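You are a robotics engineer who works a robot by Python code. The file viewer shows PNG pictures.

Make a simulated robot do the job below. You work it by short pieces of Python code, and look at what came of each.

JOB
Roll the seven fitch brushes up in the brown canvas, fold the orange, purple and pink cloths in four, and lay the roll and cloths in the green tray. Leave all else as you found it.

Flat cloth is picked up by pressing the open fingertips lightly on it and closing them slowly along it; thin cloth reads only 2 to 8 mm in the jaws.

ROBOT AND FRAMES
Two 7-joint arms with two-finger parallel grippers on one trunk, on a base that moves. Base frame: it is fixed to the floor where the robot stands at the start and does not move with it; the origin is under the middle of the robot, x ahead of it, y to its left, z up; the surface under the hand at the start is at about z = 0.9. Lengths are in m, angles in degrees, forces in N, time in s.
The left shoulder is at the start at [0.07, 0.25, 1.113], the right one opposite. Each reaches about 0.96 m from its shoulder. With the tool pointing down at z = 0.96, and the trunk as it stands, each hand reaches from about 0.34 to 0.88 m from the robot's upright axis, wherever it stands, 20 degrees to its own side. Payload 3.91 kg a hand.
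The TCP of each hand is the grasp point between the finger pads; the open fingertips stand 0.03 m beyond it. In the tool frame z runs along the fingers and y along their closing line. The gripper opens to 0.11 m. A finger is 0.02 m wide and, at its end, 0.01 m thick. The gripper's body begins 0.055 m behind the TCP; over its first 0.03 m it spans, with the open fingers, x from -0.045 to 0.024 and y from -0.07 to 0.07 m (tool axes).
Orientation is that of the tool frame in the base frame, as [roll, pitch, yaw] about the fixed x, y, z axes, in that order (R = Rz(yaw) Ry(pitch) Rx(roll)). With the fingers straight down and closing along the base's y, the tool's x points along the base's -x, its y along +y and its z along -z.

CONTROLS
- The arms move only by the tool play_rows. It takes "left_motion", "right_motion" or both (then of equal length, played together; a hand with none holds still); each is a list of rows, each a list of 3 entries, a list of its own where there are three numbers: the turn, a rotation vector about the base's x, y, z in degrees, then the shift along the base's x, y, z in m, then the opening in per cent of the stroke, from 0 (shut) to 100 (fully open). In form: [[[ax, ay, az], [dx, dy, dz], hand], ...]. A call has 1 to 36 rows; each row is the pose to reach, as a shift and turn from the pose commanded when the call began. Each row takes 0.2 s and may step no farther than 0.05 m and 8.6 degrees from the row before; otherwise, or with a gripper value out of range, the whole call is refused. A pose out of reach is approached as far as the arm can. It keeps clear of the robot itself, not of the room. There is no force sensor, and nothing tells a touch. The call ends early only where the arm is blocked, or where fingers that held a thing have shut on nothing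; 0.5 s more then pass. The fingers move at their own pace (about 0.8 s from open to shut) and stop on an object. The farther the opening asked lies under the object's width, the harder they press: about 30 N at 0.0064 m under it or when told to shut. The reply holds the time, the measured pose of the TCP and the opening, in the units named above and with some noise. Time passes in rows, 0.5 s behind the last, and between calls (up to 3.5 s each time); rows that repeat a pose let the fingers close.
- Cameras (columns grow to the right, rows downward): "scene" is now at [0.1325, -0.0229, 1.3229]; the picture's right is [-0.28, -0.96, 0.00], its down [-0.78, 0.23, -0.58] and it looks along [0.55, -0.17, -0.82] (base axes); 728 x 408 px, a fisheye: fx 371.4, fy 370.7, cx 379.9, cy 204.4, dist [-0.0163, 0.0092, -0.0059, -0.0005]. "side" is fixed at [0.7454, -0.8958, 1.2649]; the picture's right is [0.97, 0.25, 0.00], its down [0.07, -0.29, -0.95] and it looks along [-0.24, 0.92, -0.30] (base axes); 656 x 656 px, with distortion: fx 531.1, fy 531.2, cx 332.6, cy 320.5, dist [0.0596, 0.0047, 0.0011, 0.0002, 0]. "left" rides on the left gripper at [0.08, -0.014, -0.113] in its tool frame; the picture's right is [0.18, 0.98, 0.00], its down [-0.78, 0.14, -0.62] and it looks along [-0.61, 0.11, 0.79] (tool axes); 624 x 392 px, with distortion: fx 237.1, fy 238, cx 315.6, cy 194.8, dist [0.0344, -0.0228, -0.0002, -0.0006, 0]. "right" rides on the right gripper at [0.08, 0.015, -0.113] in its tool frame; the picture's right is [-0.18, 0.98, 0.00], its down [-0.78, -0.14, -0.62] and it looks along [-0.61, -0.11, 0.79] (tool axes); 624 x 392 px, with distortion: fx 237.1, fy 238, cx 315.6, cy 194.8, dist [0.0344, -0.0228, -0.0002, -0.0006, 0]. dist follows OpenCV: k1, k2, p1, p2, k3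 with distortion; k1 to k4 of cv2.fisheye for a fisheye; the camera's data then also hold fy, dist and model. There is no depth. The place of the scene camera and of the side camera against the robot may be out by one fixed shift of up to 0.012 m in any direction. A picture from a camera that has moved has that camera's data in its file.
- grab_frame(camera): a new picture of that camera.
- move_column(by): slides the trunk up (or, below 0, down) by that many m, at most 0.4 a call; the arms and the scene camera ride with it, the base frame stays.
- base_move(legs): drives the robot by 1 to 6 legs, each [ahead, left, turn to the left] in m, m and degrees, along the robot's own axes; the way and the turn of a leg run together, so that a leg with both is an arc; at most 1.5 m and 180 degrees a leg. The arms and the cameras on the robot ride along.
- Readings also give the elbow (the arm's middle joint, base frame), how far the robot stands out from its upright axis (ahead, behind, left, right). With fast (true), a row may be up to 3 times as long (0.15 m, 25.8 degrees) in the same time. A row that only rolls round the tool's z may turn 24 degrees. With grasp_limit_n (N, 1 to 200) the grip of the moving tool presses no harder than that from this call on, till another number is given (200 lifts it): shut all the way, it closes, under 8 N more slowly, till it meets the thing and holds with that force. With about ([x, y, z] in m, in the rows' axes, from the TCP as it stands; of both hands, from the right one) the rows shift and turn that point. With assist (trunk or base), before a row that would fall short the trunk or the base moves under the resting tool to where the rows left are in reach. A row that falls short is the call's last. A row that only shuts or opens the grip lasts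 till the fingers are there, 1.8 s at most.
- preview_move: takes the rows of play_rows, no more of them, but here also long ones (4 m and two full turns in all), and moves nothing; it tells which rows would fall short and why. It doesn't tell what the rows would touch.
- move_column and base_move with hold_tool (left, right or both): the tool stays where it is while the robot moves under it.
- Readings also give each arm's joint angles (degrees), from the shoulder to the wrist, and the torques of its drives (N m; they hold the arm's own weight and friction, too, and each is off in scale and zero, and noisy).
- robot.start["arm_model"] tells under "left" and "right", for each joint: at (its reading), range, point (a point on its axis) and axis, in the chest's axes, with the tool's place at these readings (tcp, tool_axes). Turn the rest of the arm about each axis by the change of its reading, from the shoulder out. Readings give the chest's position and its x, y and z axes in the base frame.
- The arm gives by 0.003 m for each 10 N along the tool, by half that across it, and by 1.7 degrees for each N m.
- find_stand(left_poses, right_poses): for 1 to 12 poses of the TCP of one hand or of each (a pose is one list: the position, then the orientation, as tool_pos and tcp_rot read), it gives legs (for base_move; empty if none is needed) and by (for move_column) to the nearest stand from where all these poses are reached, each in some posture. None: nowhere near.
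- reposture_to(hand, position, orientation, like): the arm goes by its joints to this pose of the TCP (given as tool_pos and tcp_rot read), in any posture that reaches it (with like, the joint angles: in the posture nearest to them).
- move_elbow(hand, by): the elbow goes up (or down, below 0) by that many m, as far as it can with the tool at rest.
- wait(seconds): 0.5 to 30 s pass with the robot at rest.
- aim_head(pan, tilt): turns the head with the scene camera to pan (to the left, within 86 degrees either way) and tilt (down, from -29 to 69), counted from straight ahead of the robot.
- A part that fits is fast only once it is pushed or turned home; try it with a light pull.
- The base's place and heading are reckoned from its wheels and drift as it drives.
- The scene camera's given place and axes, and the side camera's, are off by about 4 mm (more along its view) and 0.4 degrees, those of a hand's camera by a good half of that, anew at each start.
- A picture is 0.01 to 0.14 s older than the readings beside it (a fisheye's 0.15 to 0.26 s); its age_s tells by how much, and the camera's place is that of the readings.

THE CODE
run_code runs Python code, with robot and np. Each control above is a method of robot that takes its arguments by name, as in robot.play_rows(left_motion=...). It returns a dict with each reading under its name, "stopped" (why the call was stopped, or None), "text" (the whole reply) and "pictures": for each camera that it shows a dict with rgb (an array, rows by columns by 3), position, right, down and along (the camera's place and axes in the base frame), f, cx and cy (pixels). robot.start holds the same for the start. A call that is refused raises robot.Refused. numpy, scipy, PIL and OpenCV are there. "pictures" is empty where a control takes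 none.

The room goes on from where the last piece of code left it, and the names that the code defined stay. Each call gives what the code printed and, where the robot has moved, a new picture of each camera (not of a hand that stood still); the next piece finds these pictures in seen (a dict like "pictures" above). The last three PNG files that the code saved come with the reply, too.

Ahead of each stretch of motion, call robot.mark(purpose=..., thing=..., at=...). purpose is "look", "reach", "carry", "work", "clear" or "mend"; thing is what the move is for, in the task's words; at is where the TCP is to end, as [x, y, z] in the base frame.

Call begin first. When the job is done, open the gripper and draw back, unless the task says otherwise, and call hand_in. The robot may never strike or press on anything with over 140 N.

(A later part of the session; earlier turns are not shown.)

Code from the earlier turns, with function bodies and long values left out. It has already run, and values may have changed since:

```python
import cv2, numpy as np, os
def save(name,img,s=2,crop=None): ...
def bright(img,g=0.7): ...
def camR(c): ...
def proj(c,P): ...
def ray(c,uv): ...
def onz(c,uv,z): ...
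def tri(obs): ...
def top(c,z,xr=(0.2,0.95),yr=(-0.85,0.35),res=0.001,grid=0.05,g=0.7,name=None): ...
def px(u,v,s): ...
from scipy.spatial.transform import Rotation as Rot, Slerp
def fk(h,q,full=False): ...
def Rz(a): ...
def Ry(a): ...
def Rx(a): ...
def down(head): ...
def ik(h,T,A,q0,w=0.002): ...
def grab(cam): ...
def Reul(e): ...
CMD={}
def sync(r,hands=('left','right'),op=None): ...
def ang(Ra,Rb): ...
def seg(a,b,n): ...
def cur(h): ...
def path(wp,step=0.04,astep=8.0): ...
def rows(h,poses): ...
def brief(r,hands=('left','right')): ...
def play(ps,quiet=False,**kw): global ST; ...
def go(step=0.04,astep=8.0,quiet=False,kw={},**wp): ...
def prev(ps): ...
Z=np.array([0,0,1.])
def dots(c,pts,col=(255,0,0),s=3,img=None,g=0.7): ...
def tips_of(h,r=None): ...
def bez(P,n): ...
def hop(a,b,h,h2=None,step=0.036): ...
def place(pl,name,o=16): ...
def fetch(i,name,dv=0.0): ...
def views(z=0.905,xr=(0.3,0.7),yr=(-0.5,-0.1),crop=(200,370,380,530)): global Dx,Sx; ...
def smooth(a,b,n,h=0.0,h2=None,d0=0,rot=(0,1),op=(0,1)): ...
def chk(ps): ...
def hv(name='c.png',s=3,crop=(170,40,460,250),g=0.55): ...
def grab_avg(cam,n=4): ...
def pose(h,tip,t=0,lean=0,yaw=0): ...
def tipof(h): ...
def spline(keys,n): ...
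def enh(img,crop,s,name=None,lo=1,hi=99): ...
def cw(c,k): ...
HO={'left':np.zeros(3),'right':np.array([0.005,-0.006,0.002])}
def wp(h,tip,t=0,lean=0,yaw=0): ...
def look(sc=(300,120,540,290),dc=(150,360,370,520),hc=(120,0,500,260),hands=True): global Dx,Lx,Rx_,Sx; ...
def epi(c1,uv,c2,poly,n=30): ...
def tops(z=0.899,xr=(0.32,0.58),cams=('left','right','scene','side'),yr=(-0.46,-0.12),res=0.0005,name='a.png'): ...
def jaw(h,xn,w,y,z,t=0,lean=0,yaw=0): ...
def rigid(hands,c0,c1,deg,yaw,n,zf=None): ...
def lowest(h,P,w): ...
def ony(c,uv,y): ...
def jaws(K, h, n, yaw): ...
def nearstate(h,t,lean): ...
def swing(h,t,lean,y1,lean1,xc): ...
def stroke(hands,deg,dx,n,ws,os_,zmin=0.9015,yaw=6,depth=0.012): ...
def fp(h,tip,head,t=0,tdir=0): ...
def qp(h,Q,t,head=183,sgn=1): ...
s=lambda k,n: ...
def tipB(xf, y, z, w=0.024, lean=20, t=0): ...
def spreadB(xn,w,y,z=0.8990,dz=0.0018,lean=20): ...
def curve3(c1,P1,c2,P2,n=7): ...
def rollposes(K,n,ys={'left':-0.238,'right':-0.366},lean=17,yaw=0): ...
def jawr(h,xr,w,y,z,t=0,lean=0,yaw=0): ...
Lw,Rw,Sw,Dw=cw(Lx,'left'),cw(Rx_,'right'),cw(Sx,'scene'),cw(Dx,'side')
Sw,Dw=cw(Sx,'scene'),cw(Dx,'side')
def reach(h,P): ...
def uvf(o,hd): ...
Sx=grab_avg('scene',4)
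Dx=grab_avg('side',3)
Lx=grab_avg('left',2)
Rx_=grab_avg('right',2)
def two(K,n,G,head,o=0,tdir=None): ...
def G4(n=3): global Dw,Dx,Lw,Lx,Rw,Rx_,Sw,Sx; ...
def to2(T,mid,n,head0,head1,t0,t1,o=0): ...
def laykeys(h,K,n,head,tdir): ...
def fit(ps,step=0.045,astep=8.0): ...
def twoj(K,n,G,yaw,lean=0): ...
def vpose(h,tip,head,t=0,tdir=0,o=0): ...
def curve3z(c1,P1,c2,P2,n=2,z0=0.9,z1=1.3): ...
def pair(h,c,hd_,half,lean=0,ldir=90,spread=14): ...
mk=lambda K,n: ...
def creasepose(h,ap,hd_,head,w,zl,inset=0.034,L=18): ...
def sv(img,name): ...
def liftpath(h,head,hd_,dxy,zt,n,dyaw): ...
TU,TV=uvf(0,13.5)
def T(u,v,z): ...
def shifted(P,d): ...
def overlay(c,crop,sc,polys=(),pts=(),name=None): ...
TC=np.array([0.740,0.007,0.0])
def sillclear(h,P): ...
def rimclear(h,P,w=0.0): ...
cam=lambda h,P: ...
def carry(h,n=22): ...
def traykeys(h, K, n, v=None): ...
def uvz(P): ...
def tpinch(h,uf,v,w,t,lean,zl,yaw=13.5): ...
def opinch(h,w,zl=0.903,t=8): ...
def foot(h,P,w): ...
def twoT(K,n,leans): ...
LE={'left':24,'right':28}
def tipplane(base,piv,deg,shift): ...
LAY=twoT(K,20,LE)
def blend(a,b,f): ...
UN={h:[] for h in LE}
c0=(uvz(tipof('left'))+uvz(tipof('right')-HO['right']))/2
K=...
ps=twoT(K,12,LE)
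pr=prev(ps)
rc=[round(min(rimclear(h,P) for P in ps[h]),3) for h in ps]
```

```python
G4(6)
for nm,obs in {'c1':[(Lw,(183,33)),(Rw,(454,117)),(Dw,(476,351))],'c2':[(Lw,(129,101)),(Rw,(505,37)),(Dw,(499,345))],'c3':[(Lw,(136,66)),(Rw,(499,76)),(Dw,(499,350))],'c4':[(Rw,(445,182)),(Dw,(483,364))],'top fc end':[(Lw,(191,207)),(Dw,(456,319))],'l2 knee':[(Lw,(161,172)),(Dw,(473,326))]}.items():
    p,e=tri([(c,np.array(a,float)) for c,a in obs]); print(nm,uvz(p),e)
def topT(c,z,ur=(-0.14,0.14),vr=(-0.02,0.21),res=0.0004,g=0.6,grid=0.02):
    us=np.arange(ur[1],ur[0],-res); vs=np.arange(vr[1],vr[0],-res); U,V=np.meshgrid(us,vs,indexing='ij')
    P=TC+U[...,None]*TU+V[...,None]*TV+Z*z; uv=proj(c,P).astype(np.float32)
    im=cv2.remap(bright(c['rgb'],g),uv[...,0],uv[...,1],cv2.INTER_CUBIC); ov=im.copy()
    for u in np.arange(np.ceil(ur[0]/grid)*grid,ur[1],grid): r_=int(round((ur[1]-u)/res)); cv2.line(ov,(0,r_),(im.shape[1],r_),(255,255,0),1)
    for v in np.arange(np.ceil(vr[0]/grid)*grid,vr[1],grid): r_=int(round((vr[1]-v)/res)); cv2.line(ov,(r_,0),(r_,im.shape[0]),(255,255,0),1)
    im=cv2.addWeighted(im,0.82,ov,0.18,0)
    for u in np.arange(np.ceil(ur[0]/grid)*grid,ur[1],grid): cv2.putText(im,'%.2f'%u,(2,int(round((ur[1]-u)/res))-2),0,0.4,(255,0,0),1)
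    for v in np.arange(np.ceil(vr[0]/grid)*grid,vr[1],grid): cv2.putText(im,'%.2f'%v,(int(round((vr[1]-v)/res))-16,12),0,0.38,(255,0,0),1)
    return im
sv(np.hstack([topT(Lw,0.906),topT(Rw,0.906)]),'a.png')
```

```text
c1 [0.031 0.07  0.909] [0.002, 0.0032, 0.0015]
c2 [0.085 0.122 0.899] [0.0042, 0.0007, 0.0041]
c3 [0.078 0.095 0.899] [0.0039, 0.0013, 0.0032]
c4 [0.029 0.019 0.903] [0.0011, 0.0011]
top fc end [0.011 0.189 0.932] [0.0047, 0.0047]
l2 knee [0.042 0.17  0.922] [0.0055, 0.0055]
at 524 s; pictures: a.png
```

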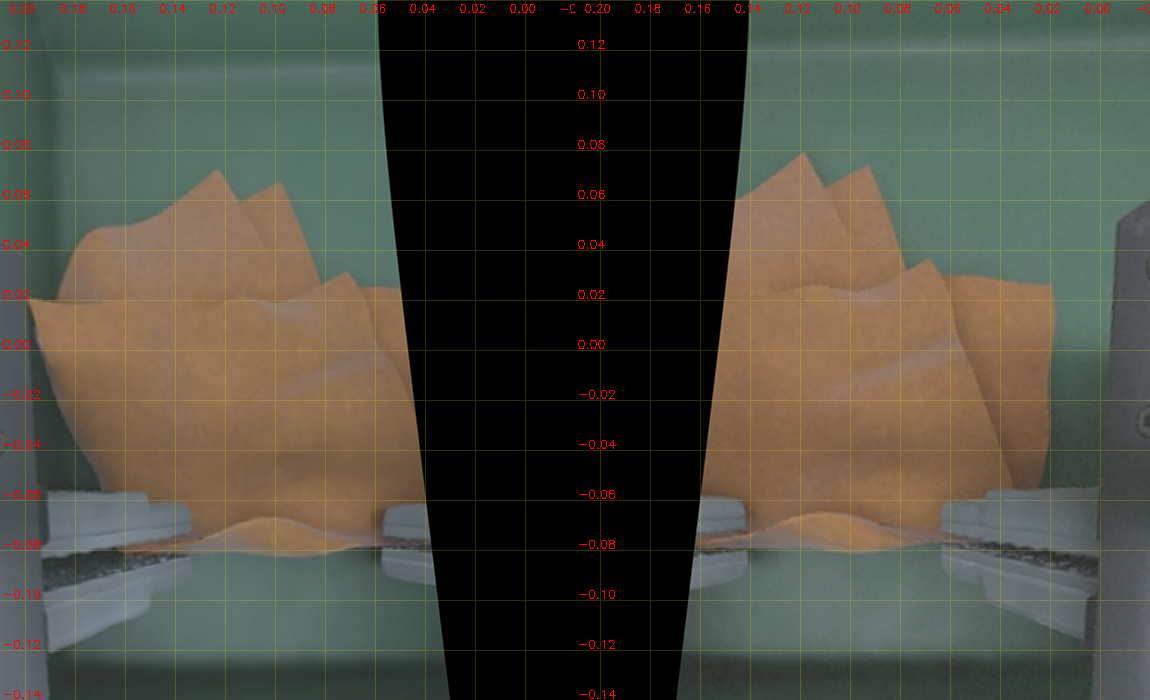

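```python
K=[(-0.074,0.098,0.924,9,13.5,0.043,0),(-0.077,0.098,0.924,8,13.5,0.043,18),(-0.080,0.098,0.930,6,13.5,0.044,34),(-0.078,0.098,0.962,6,13.5,0.046,38)]
REL=twoT(K,7,LE)
tgR=wp('right',[0.575,-0.475,1.00],8,25,5)+(50,)
tgL=vpose('left',T(0.050,0.117,0.945),193.5,15,13.5,46)
B=smooth(REL['right'][-1],tgR,16,0.06,0.03)
A=smooth(REL['left'][-1],tgL,16,0.045,0.05,rot=(0.2,0.9))
ps=fit({'left':REL['left']+A,'right':REL['right']+B}); chk(ps); pr=prev(ps)
rc=[round(min(rimclear(h,P,P[2]*0.0011) for P in ps[h]),3) for h in ps]; print(rc,[round(min(sillclear(h,P) for P in ps[h]),3) for h in ps])
print([round(float(np.linalg.norm(cam('left',a)-cam('right',b))),3) for a,b in zip(ps['left'],ps['right'])])
if 'every row' in pr['text'] and min(rc)>0.008:
    robot.mark(purpose='clear',thing='orange cloth',at=[float(x) for x in REL['left'][-1][0]])
    r=play({h:ps[h][:7] for h in ps},quiet=True)
    robot.mark(purpose='mend',thing='orange cloth: its two skewed inner corners',at=[float(x) for x in tgL[0]])
    r=play({h:ps[h][7:] for h in ps})
    G4(5)
    sv(np.hstack([topT(Lw,0.906),topT(Sw,0.906)]),'a.png'); enh(Dx['rgb'],(390,280,540,385),7.5,'b.png')
    sv(np.vstack([enh(Lx['rgb'],(130,0,500,240),2.6),enh(Rx_['rgb'],(130,0,500,240),2.6)]),'c.png')
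```

```text
left 24 max step 0.017 max turn 7.9
right 24 max step 0.041 max turn 1.1
every row is in reach
[0.007, 0.006] [0.063, 0.131]
[0.068, 0.068, 0.068, 0.069, 0.07, 0.071, 0.073, 0.076, 0.091, 0.115, 0.141, 0.169, 0.202, 0.237, 0.276, 0.317, 0.358, 0.4, 0.441, 0.481, 0.519, 0.553, 0.58, 0.588]
at 524 s; pictures: scene, side
```

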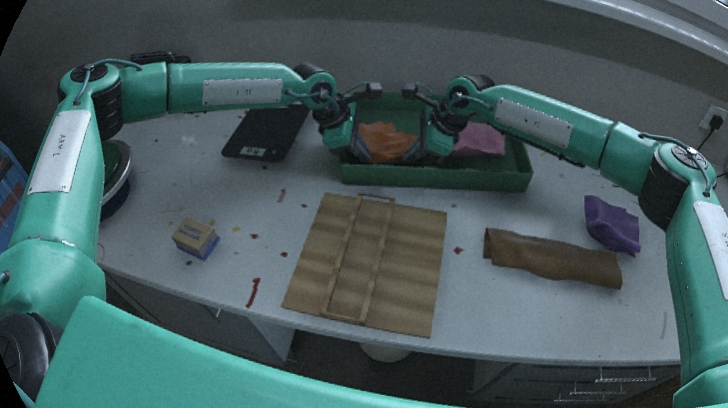

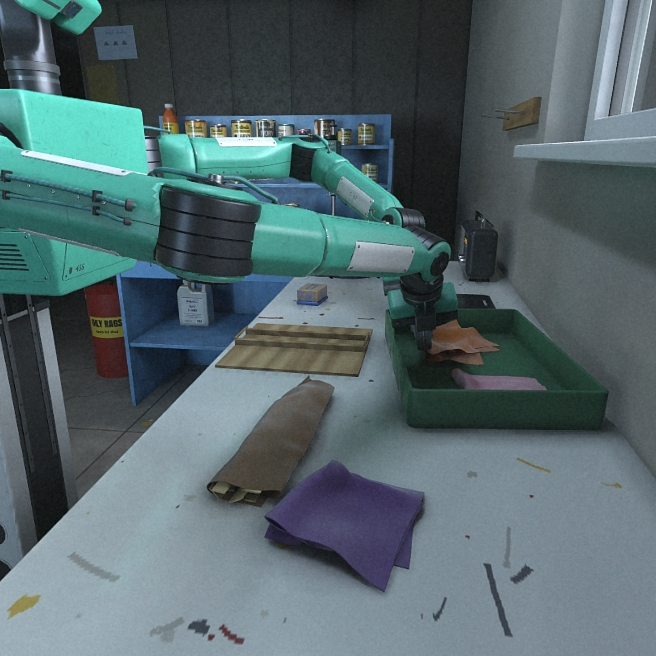

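```python
K=[(-0.074,0.098,0.924,9,13.5,0.043,0),(-0.074,0.098,0.924,7,13.5,0.043,18),(-0.074,0.098,0.932,5,13.5,0.044,32),(-0.072,0.098,0.964,5,13.5,0.046,34)]
REL=twoT(K,7,LE)
B=smooth(REL['right'][-1],tgR,16,0.07,0.03,op=(0.4,1))
A=smooth(REL['left'][-1],tgL,16,0.045,0.05,rot=(0.15,0.92),op=(0.4,1))
ps=fit({'left':REL['left']+A,'right':REL['right']+B}); chk(ps); pr=prev(ps)
rc=[round(min(rimclear(h,P,P[2]*0.0011) for P in ps[h]),3) for h in ps]; print(rc,[round(min(sillclear(h,P) for P in ps[h]),3) for h in ps])
if 'every row' in pr['text'] and min(rc)>0.008:
    robot.mark(purpose='clear',thing='orange cloth',at=[float(x) for x in REL['left'][-1][0]])
    r=play({h:ps[h][:7] for h in ps},quiet=True)
    robot.mark(purpose='mend',thing='orange cloth: its two skewed inner corners',at=[float(x) for x in tgL[0]])
    r=play({h:ps[h][7:] for h in ps})
    G4(5)
    sv(np.hstack([topT(Lw,0.906),topT(Sw,0.906)]),'a.png'); enh(Dx['rgb'],(390,280,540,385),7.5,'b.png')
    sv(np.vstack([enh(Lx['rgb'],(130,0,500,240),2.6),enh(Rx_['rgb'],(130,0,500,240),2.6)]),'c.png')
```

```text
left 24 max step 0.015 max turn 7.4
right 24 max step 0.043 max turn 1.0
every row is in reach
[0.015, 0.015] [0.061, 0.121]
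left [0.7529 0.13   0.9742] [179.8, 15.0, -166.5] open 0.0512 err [-0.0009 -0.0006  0.0002] aerr 0.2 q [93.6, 16.5, -113.6, 56.8, -86.3, 63.1, -130.6] tq [30.51, 0.02, 6.31, -2.1, -0.17, -0.06, -0.02]
right [ 0.5771 -0.4936  1.0286] [171.4, -25.0, 98.4] open 0.0558 err [-0.0002  0.0004 -0.0003] aerr 0.4 q [87.8, 76.0, -93.7, 95.4, -68.9, 69.2, -76.5] tq [14.49, 0.72, 10.83, 0.5, 0.48, -0.39, -0.02]
at 531 s; pictures: scene, right, left, side, a.png, b.png, c.png
```

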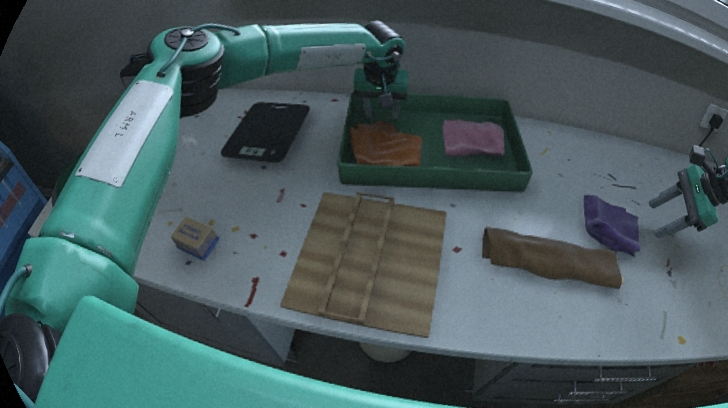

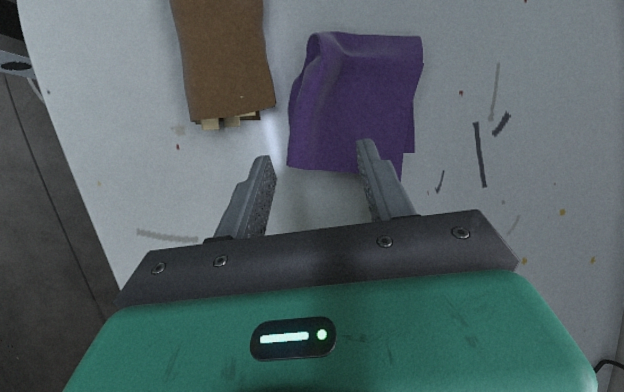

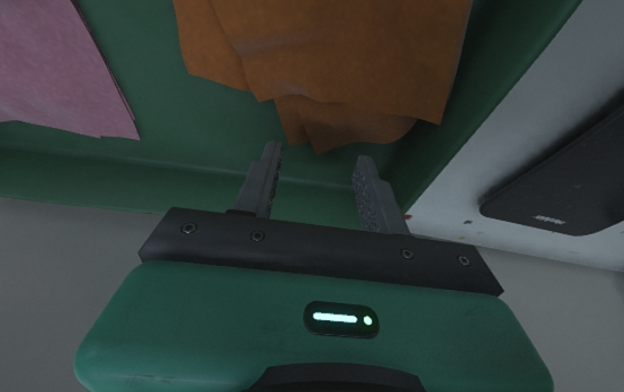

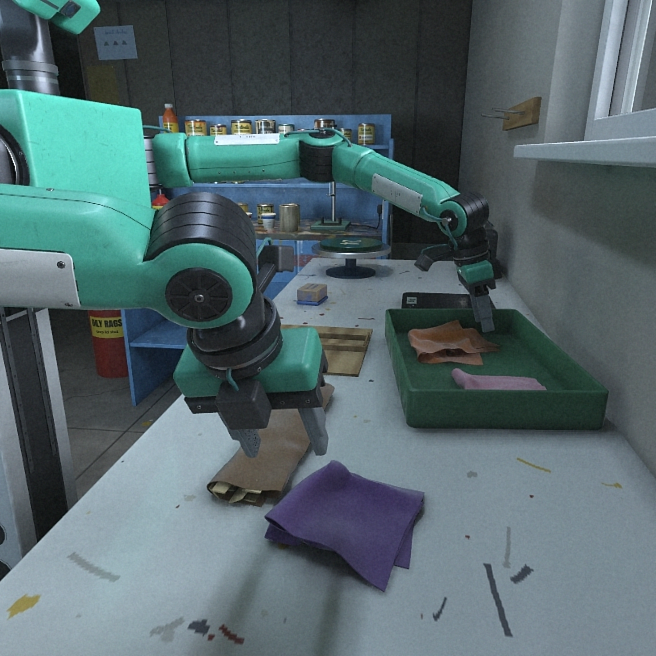

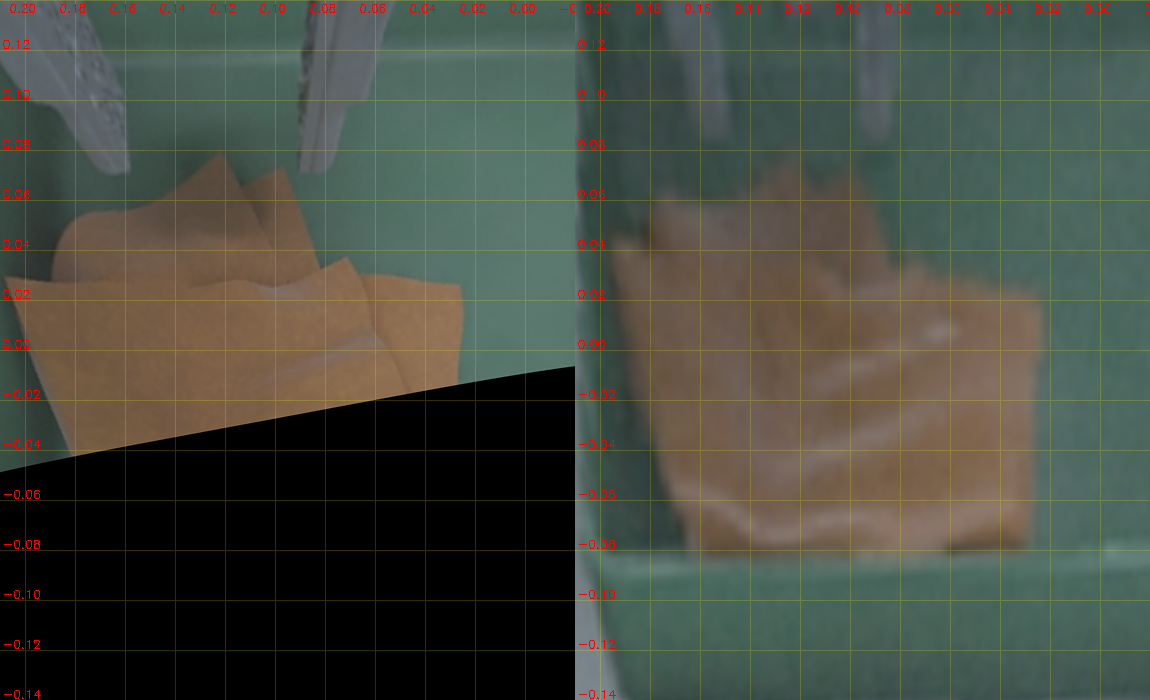

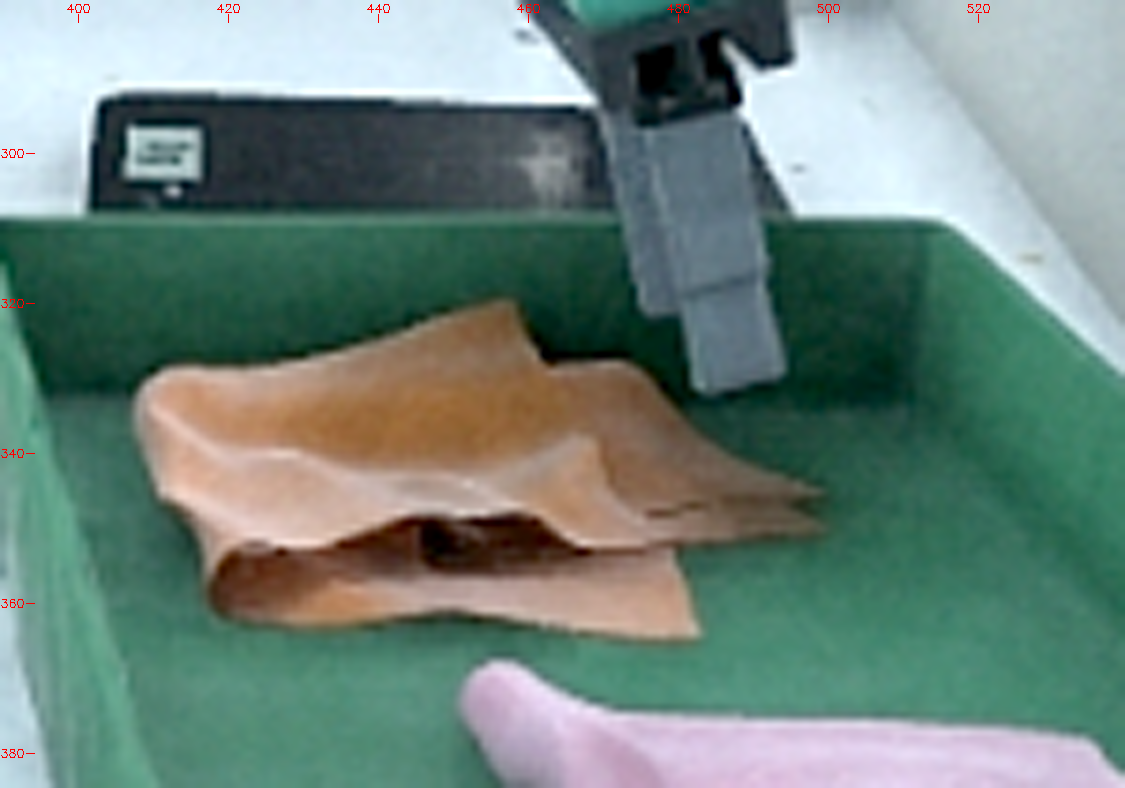

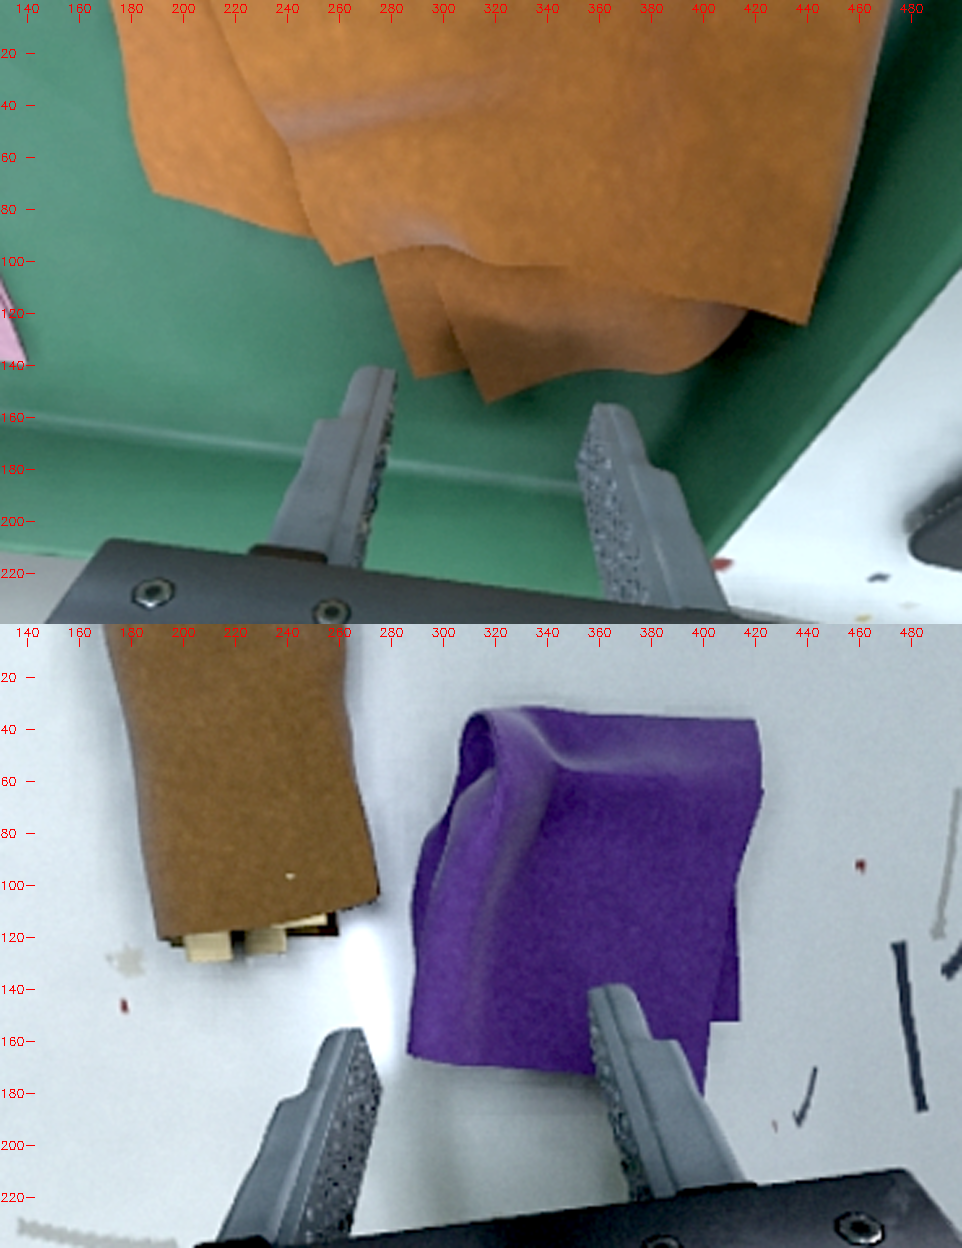

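```python
def cp(u,v,z,o,t=6,head=193.5): return vpose('left',T(u,v,z),head,t,13.5,o)
robot.mark(purpose='mend',thing='orange cloth: pinch its two inner corners',at=[float(x) for x in cp(0.055,0.122,0.902,42)[0]])
A=smooth(cur('left'),cp(0.055,0.122,0.912,42),4)+[cp(0.055,0.122,0.905,42),cp(0.055,0.122,0.9018,42)]
print([round(rimclear('left',P,0.046),3) for P in A])
r=play({'left':A})
ez=r['left_tool_pos'][2]-CMD['left']['p'][2]; print('ez',ez)
Lx=grab_avg('left',3); enh(Lx['rgb'],(170,40,470,240),3.5,'a.png')
```

```text
[0.033, 0.03, 0.026, 0.025, 0.024, 0.024]
left [0.7619 0.1375 0.9356] [-179.9, 5.9, -166.5] open 0.0452 err [-0.0001 -0.0002  0.004 ] aerr 0.1 q [87.1, 10.5, -110.0, 39.1, -79.1, 69.9, -144.1] tq [27.2, -0.34, 2.97, -0.79, 0.13, 0.05, -0.08]
ez 0.003964343138951776
at 533 s; pictures: scene, left, side, a.png
```

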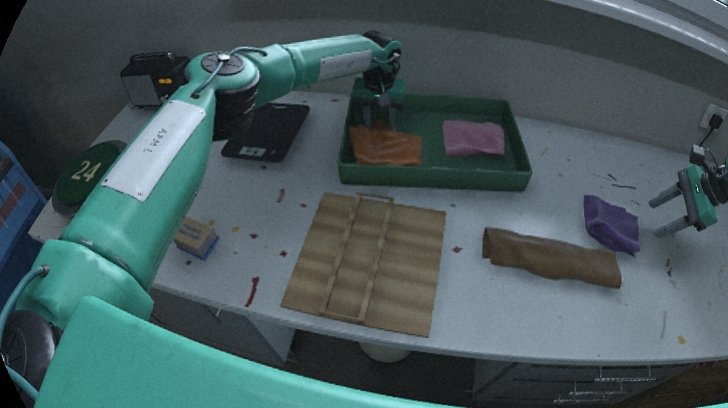

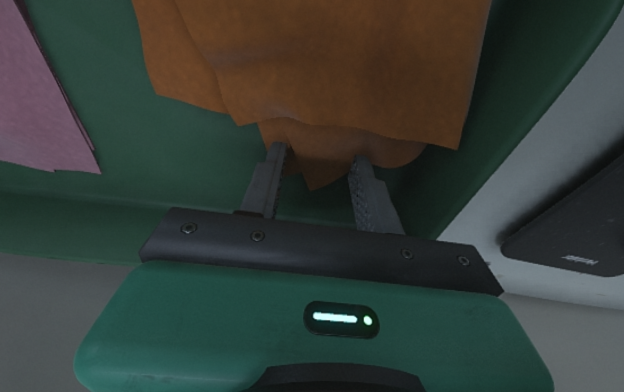

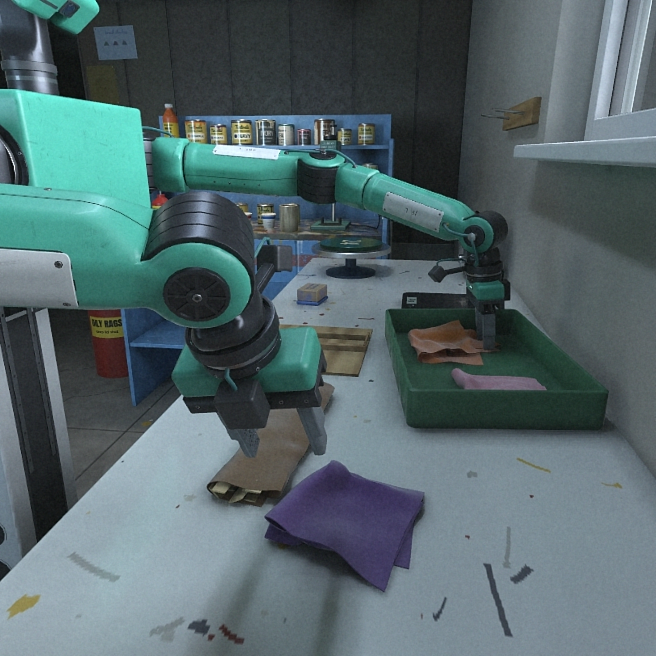

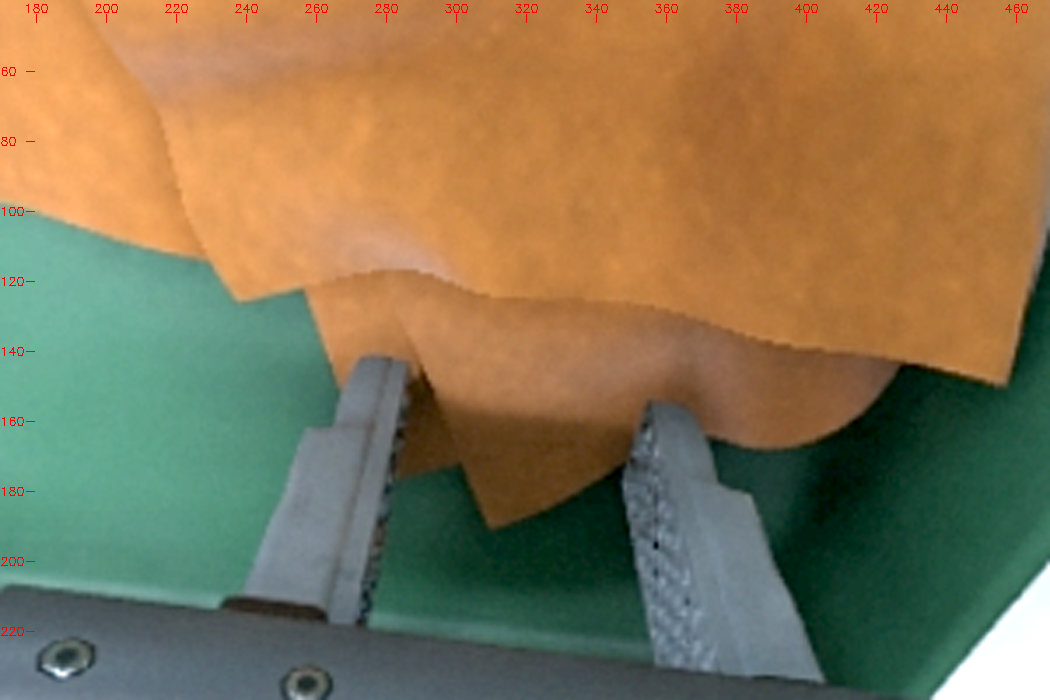

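```python
def cp2(u,v,z,o,roll):
    P=cp(u,v,z,o); tip=P[0]+0.03*P[1][:,2]; R=Rot.from_rotvec(TU*np.radians(roll)).as_matrix()@P[1]
    return (tip-0.03*R[:,2],R,o)
P=cp2(0.055,0.122,0.9028,42,2); print([uvz(P[0]+P[1]@np.array([0,sy*0.028,0.03])) for sy in(-1,1)])
A=[P]+[cp2(0.055,0.122-0.010*k/10,0.9028+0.0003*k/10,42*(1-k/10),2) for k in list(range(1,11))+[10]]
r=play({'left':A})
Lx=grab_avg('left',3); Dx=grab_avg('side',3); enh(Lx['rgb'],(170,40,470,240),3.5,'a.png'); enh(Dx['rgb'],(390,280,540,385),7.5,'b.png')
```

```text
[array([0.055, 0.094, 0.902]), array([0.055, 0.15 , 0.904])]
left [0.7641 0.1274 0.9351] [177.7, 6.1, -166.8] open 0.0036 err [-0.0004  0.0004  0.0022] aerr 0.3 q [87.1, 8.2, -111.0, 37.2, -80.2, 71.1, -143.2] tq [28.4, -0.78, 3.35, -0.69, 0.22, -0.07, -0.09]
at 536 s; pictures: scene, left, side, a.png, b.png
```

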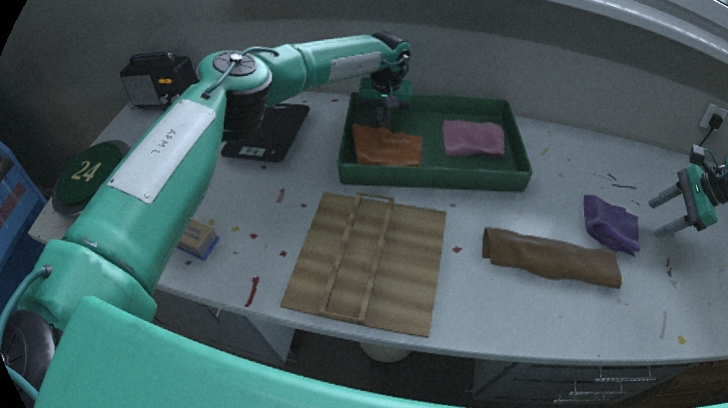

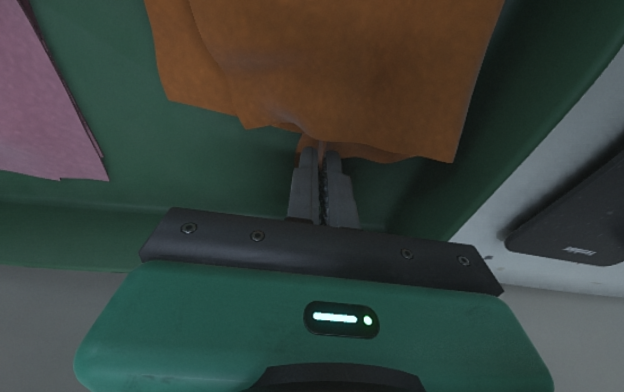

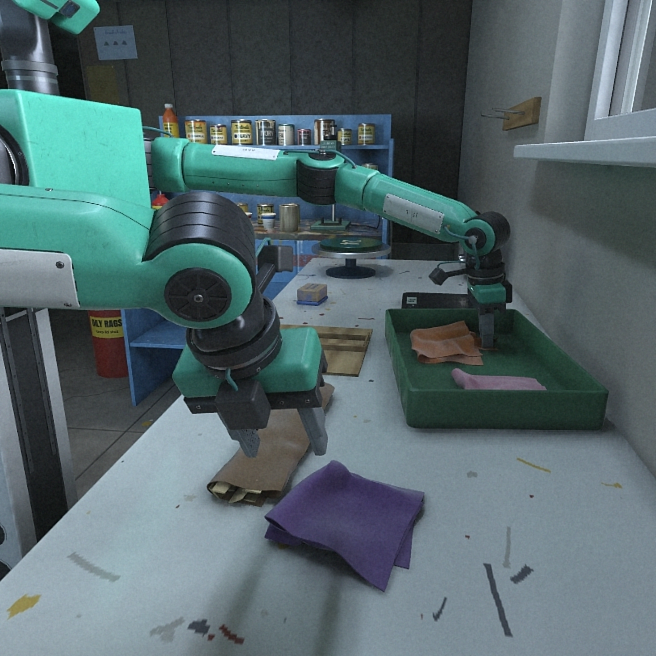

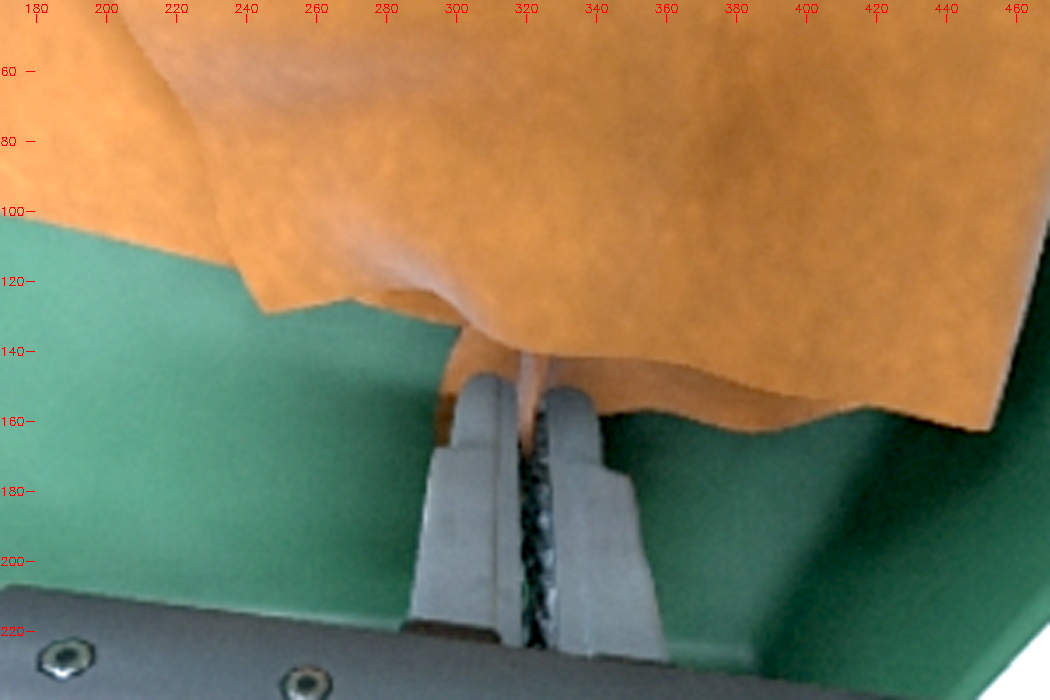

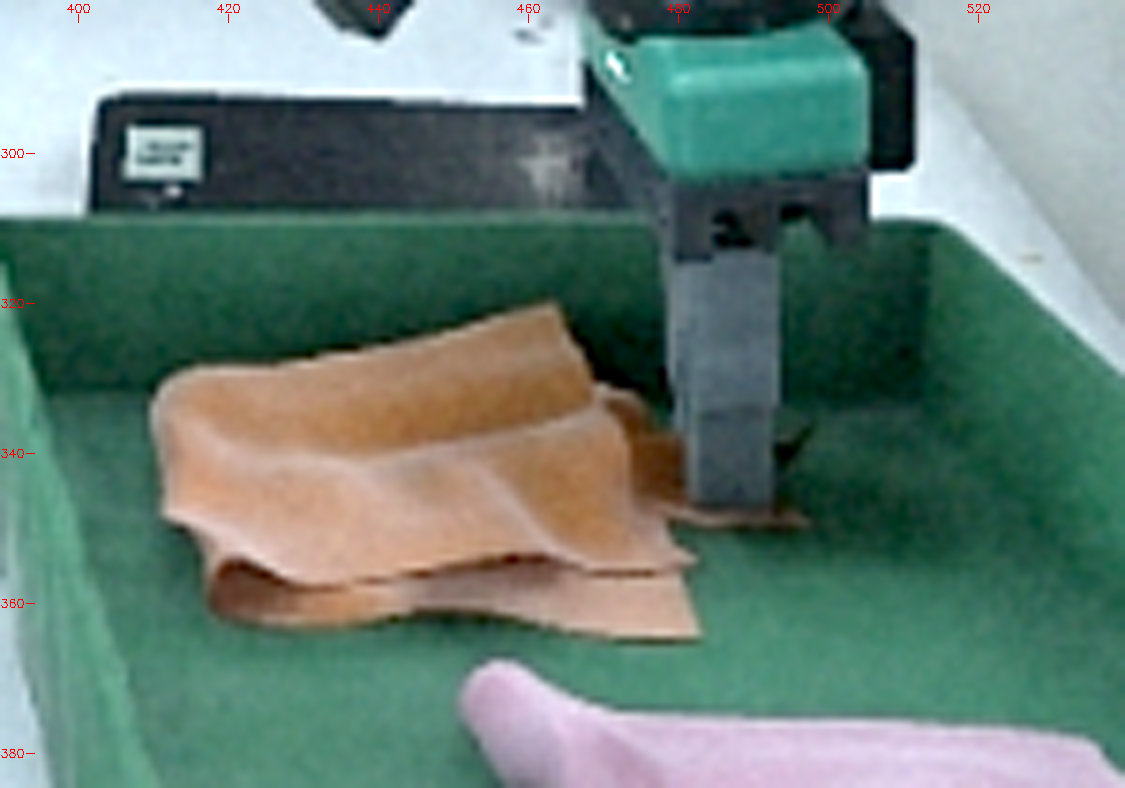

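```python
robot.mark(purpose='mend',thing='orange cloth: draw its inner corners into line',at=[float(x) for x in cp(0.03,0.06,0.93,0)[0]])
K=[(0.055,0.112,0.9035,0),(0.053,0.108,0.925,-2),(0.047,0.090,0.936,-10),(0.038,0.072,0.936,-17),(0.030,0.060,0.932,-22)]
A=[vpose('left',T(k[0],k[1],k[2]),193.5+k[3],6,13.5,0) for k in spline(K,12)]
ps={'left':A}; chk(ps); pr=prev(ps)
if 'every row' in pr['text']:
    r=play(ps)
    G4(4); enh(Lx['rgb'],(130,0,520,240),2.8,'a.png'); enh(Dx['rgb'],(390,280,540,385),7.5,'b.png'); enh(Sx['rgb'],(335,100,445,180),9,'c.png')
```

```text
left 12 max step 0.009 max turn 3.1
every row is in reach
left [0.752  0.071  0.9624] [177.9, 5.3, 171.5] open 0.0035 err [-0.0001 -0.0006  0.0006] aerr 0.3 q [89.5, 7.4, -108.8, 43.7, -80.5, 72.2, -158.3] tq [31.12, 0.47, 5.5, -1.66, -0.05, 0.04, -0.05]
at 539 s; pictures: scene, left, side, a.png, b.png, c.png
```

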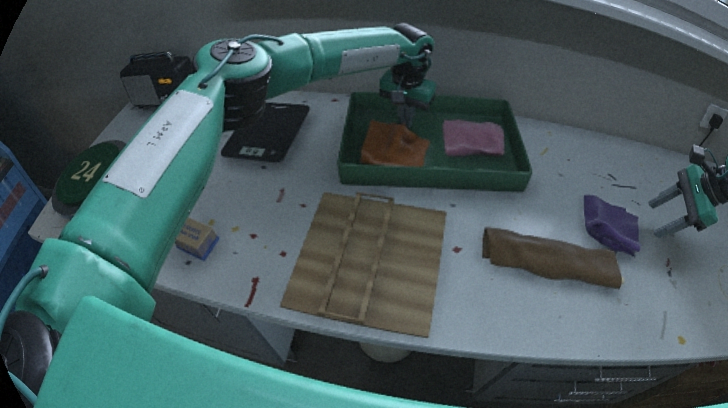

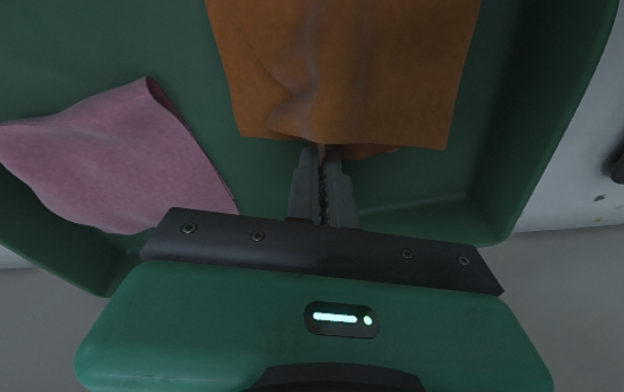

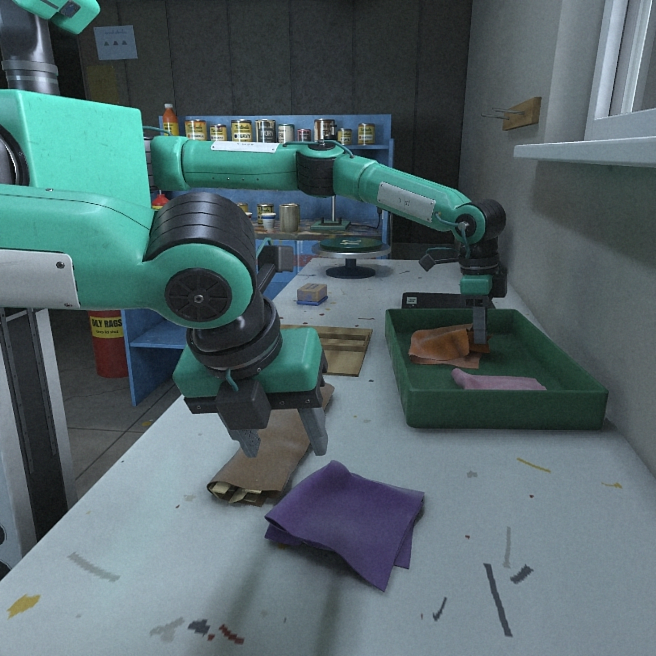

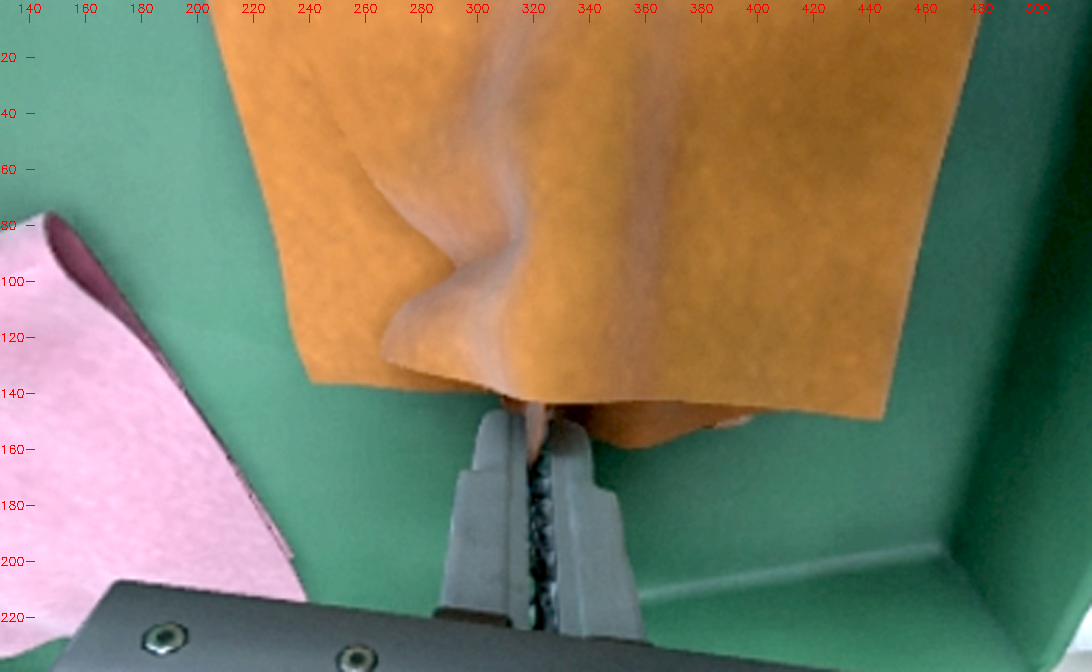

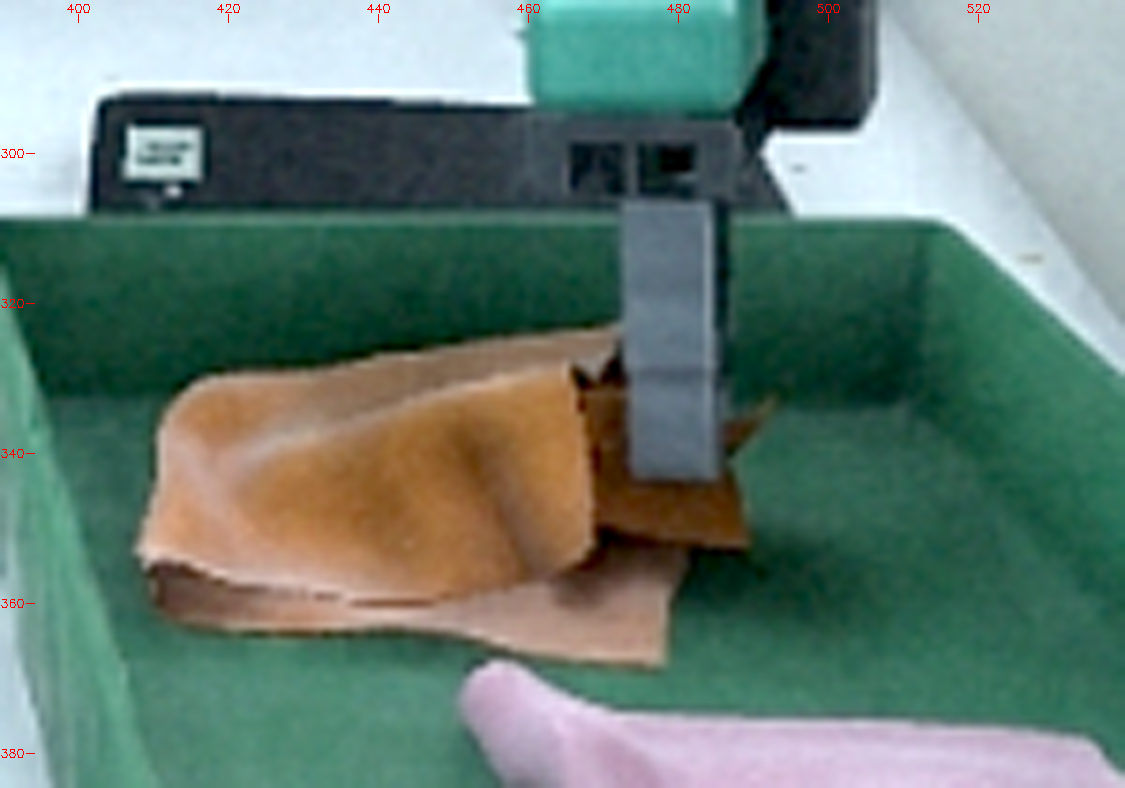

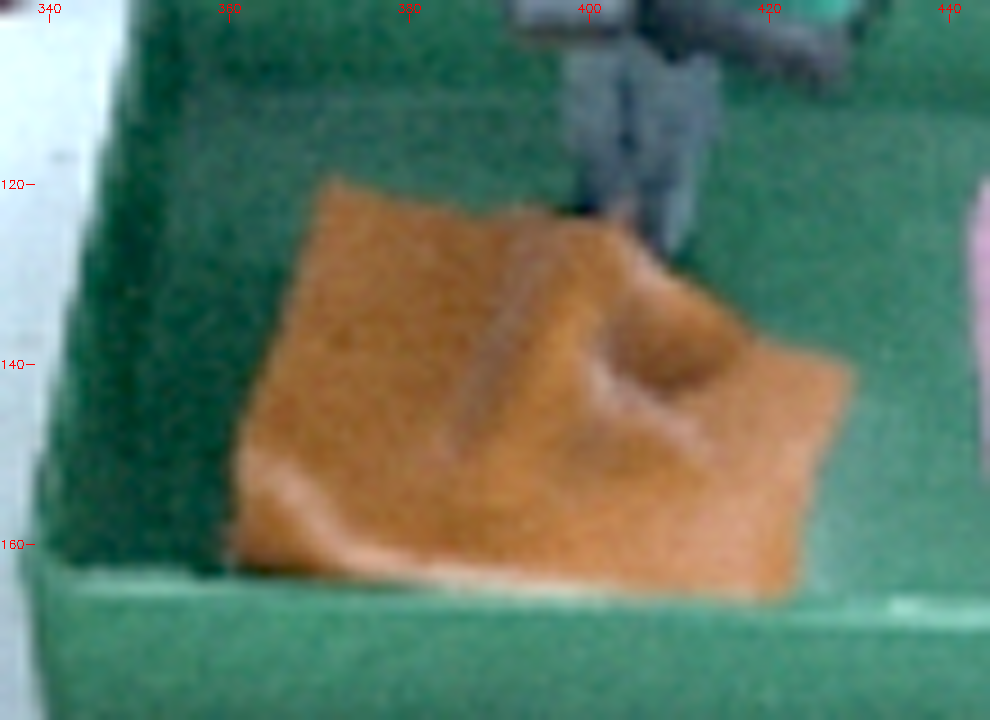

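```python
K=[(0.030,0.060,0.932,-22),(0.024,0.058,0.952,-23),(0.012,0.052,0.968,-25),(0.000,0.042,0.972,-26)]
A=[vpose('left',T(k[0],k[1],k[2]),193.5+k[3],6,13.5,0) for k in spline(K,8)]
ps={'left':A}; chk(ps); pr=prev(ps)
if 'every row' in pr['text']:
    r=play(ps)
    G4(4); enh(Lx['rgb'],(130,0,520,240),2.8,'a.png'); enh(Dx['rgb'],(390,280,540,385),7.5,'b.png'); enh(Sx['rgb'],(335,100,445,180),9,'c.png')
```

```text
left 8 max step 0.009 max turn 0.8
every row is in reach
left [0.7265 0.0471 1.0016] [177.5, 5.4, 167.2] open 0.0035 err [-0.0006 -0.     -0.0002] aerr 0.2 q [94.9, 9.9, -110.3, 54.5, -79.3, 73.1, -155.2] tq [30.54, 0.59, 6.29, -1.56, -0.12, 0.03, -0.13]
at 541 s; pictures: scene, left, side, a.png, b.png, c.png
```

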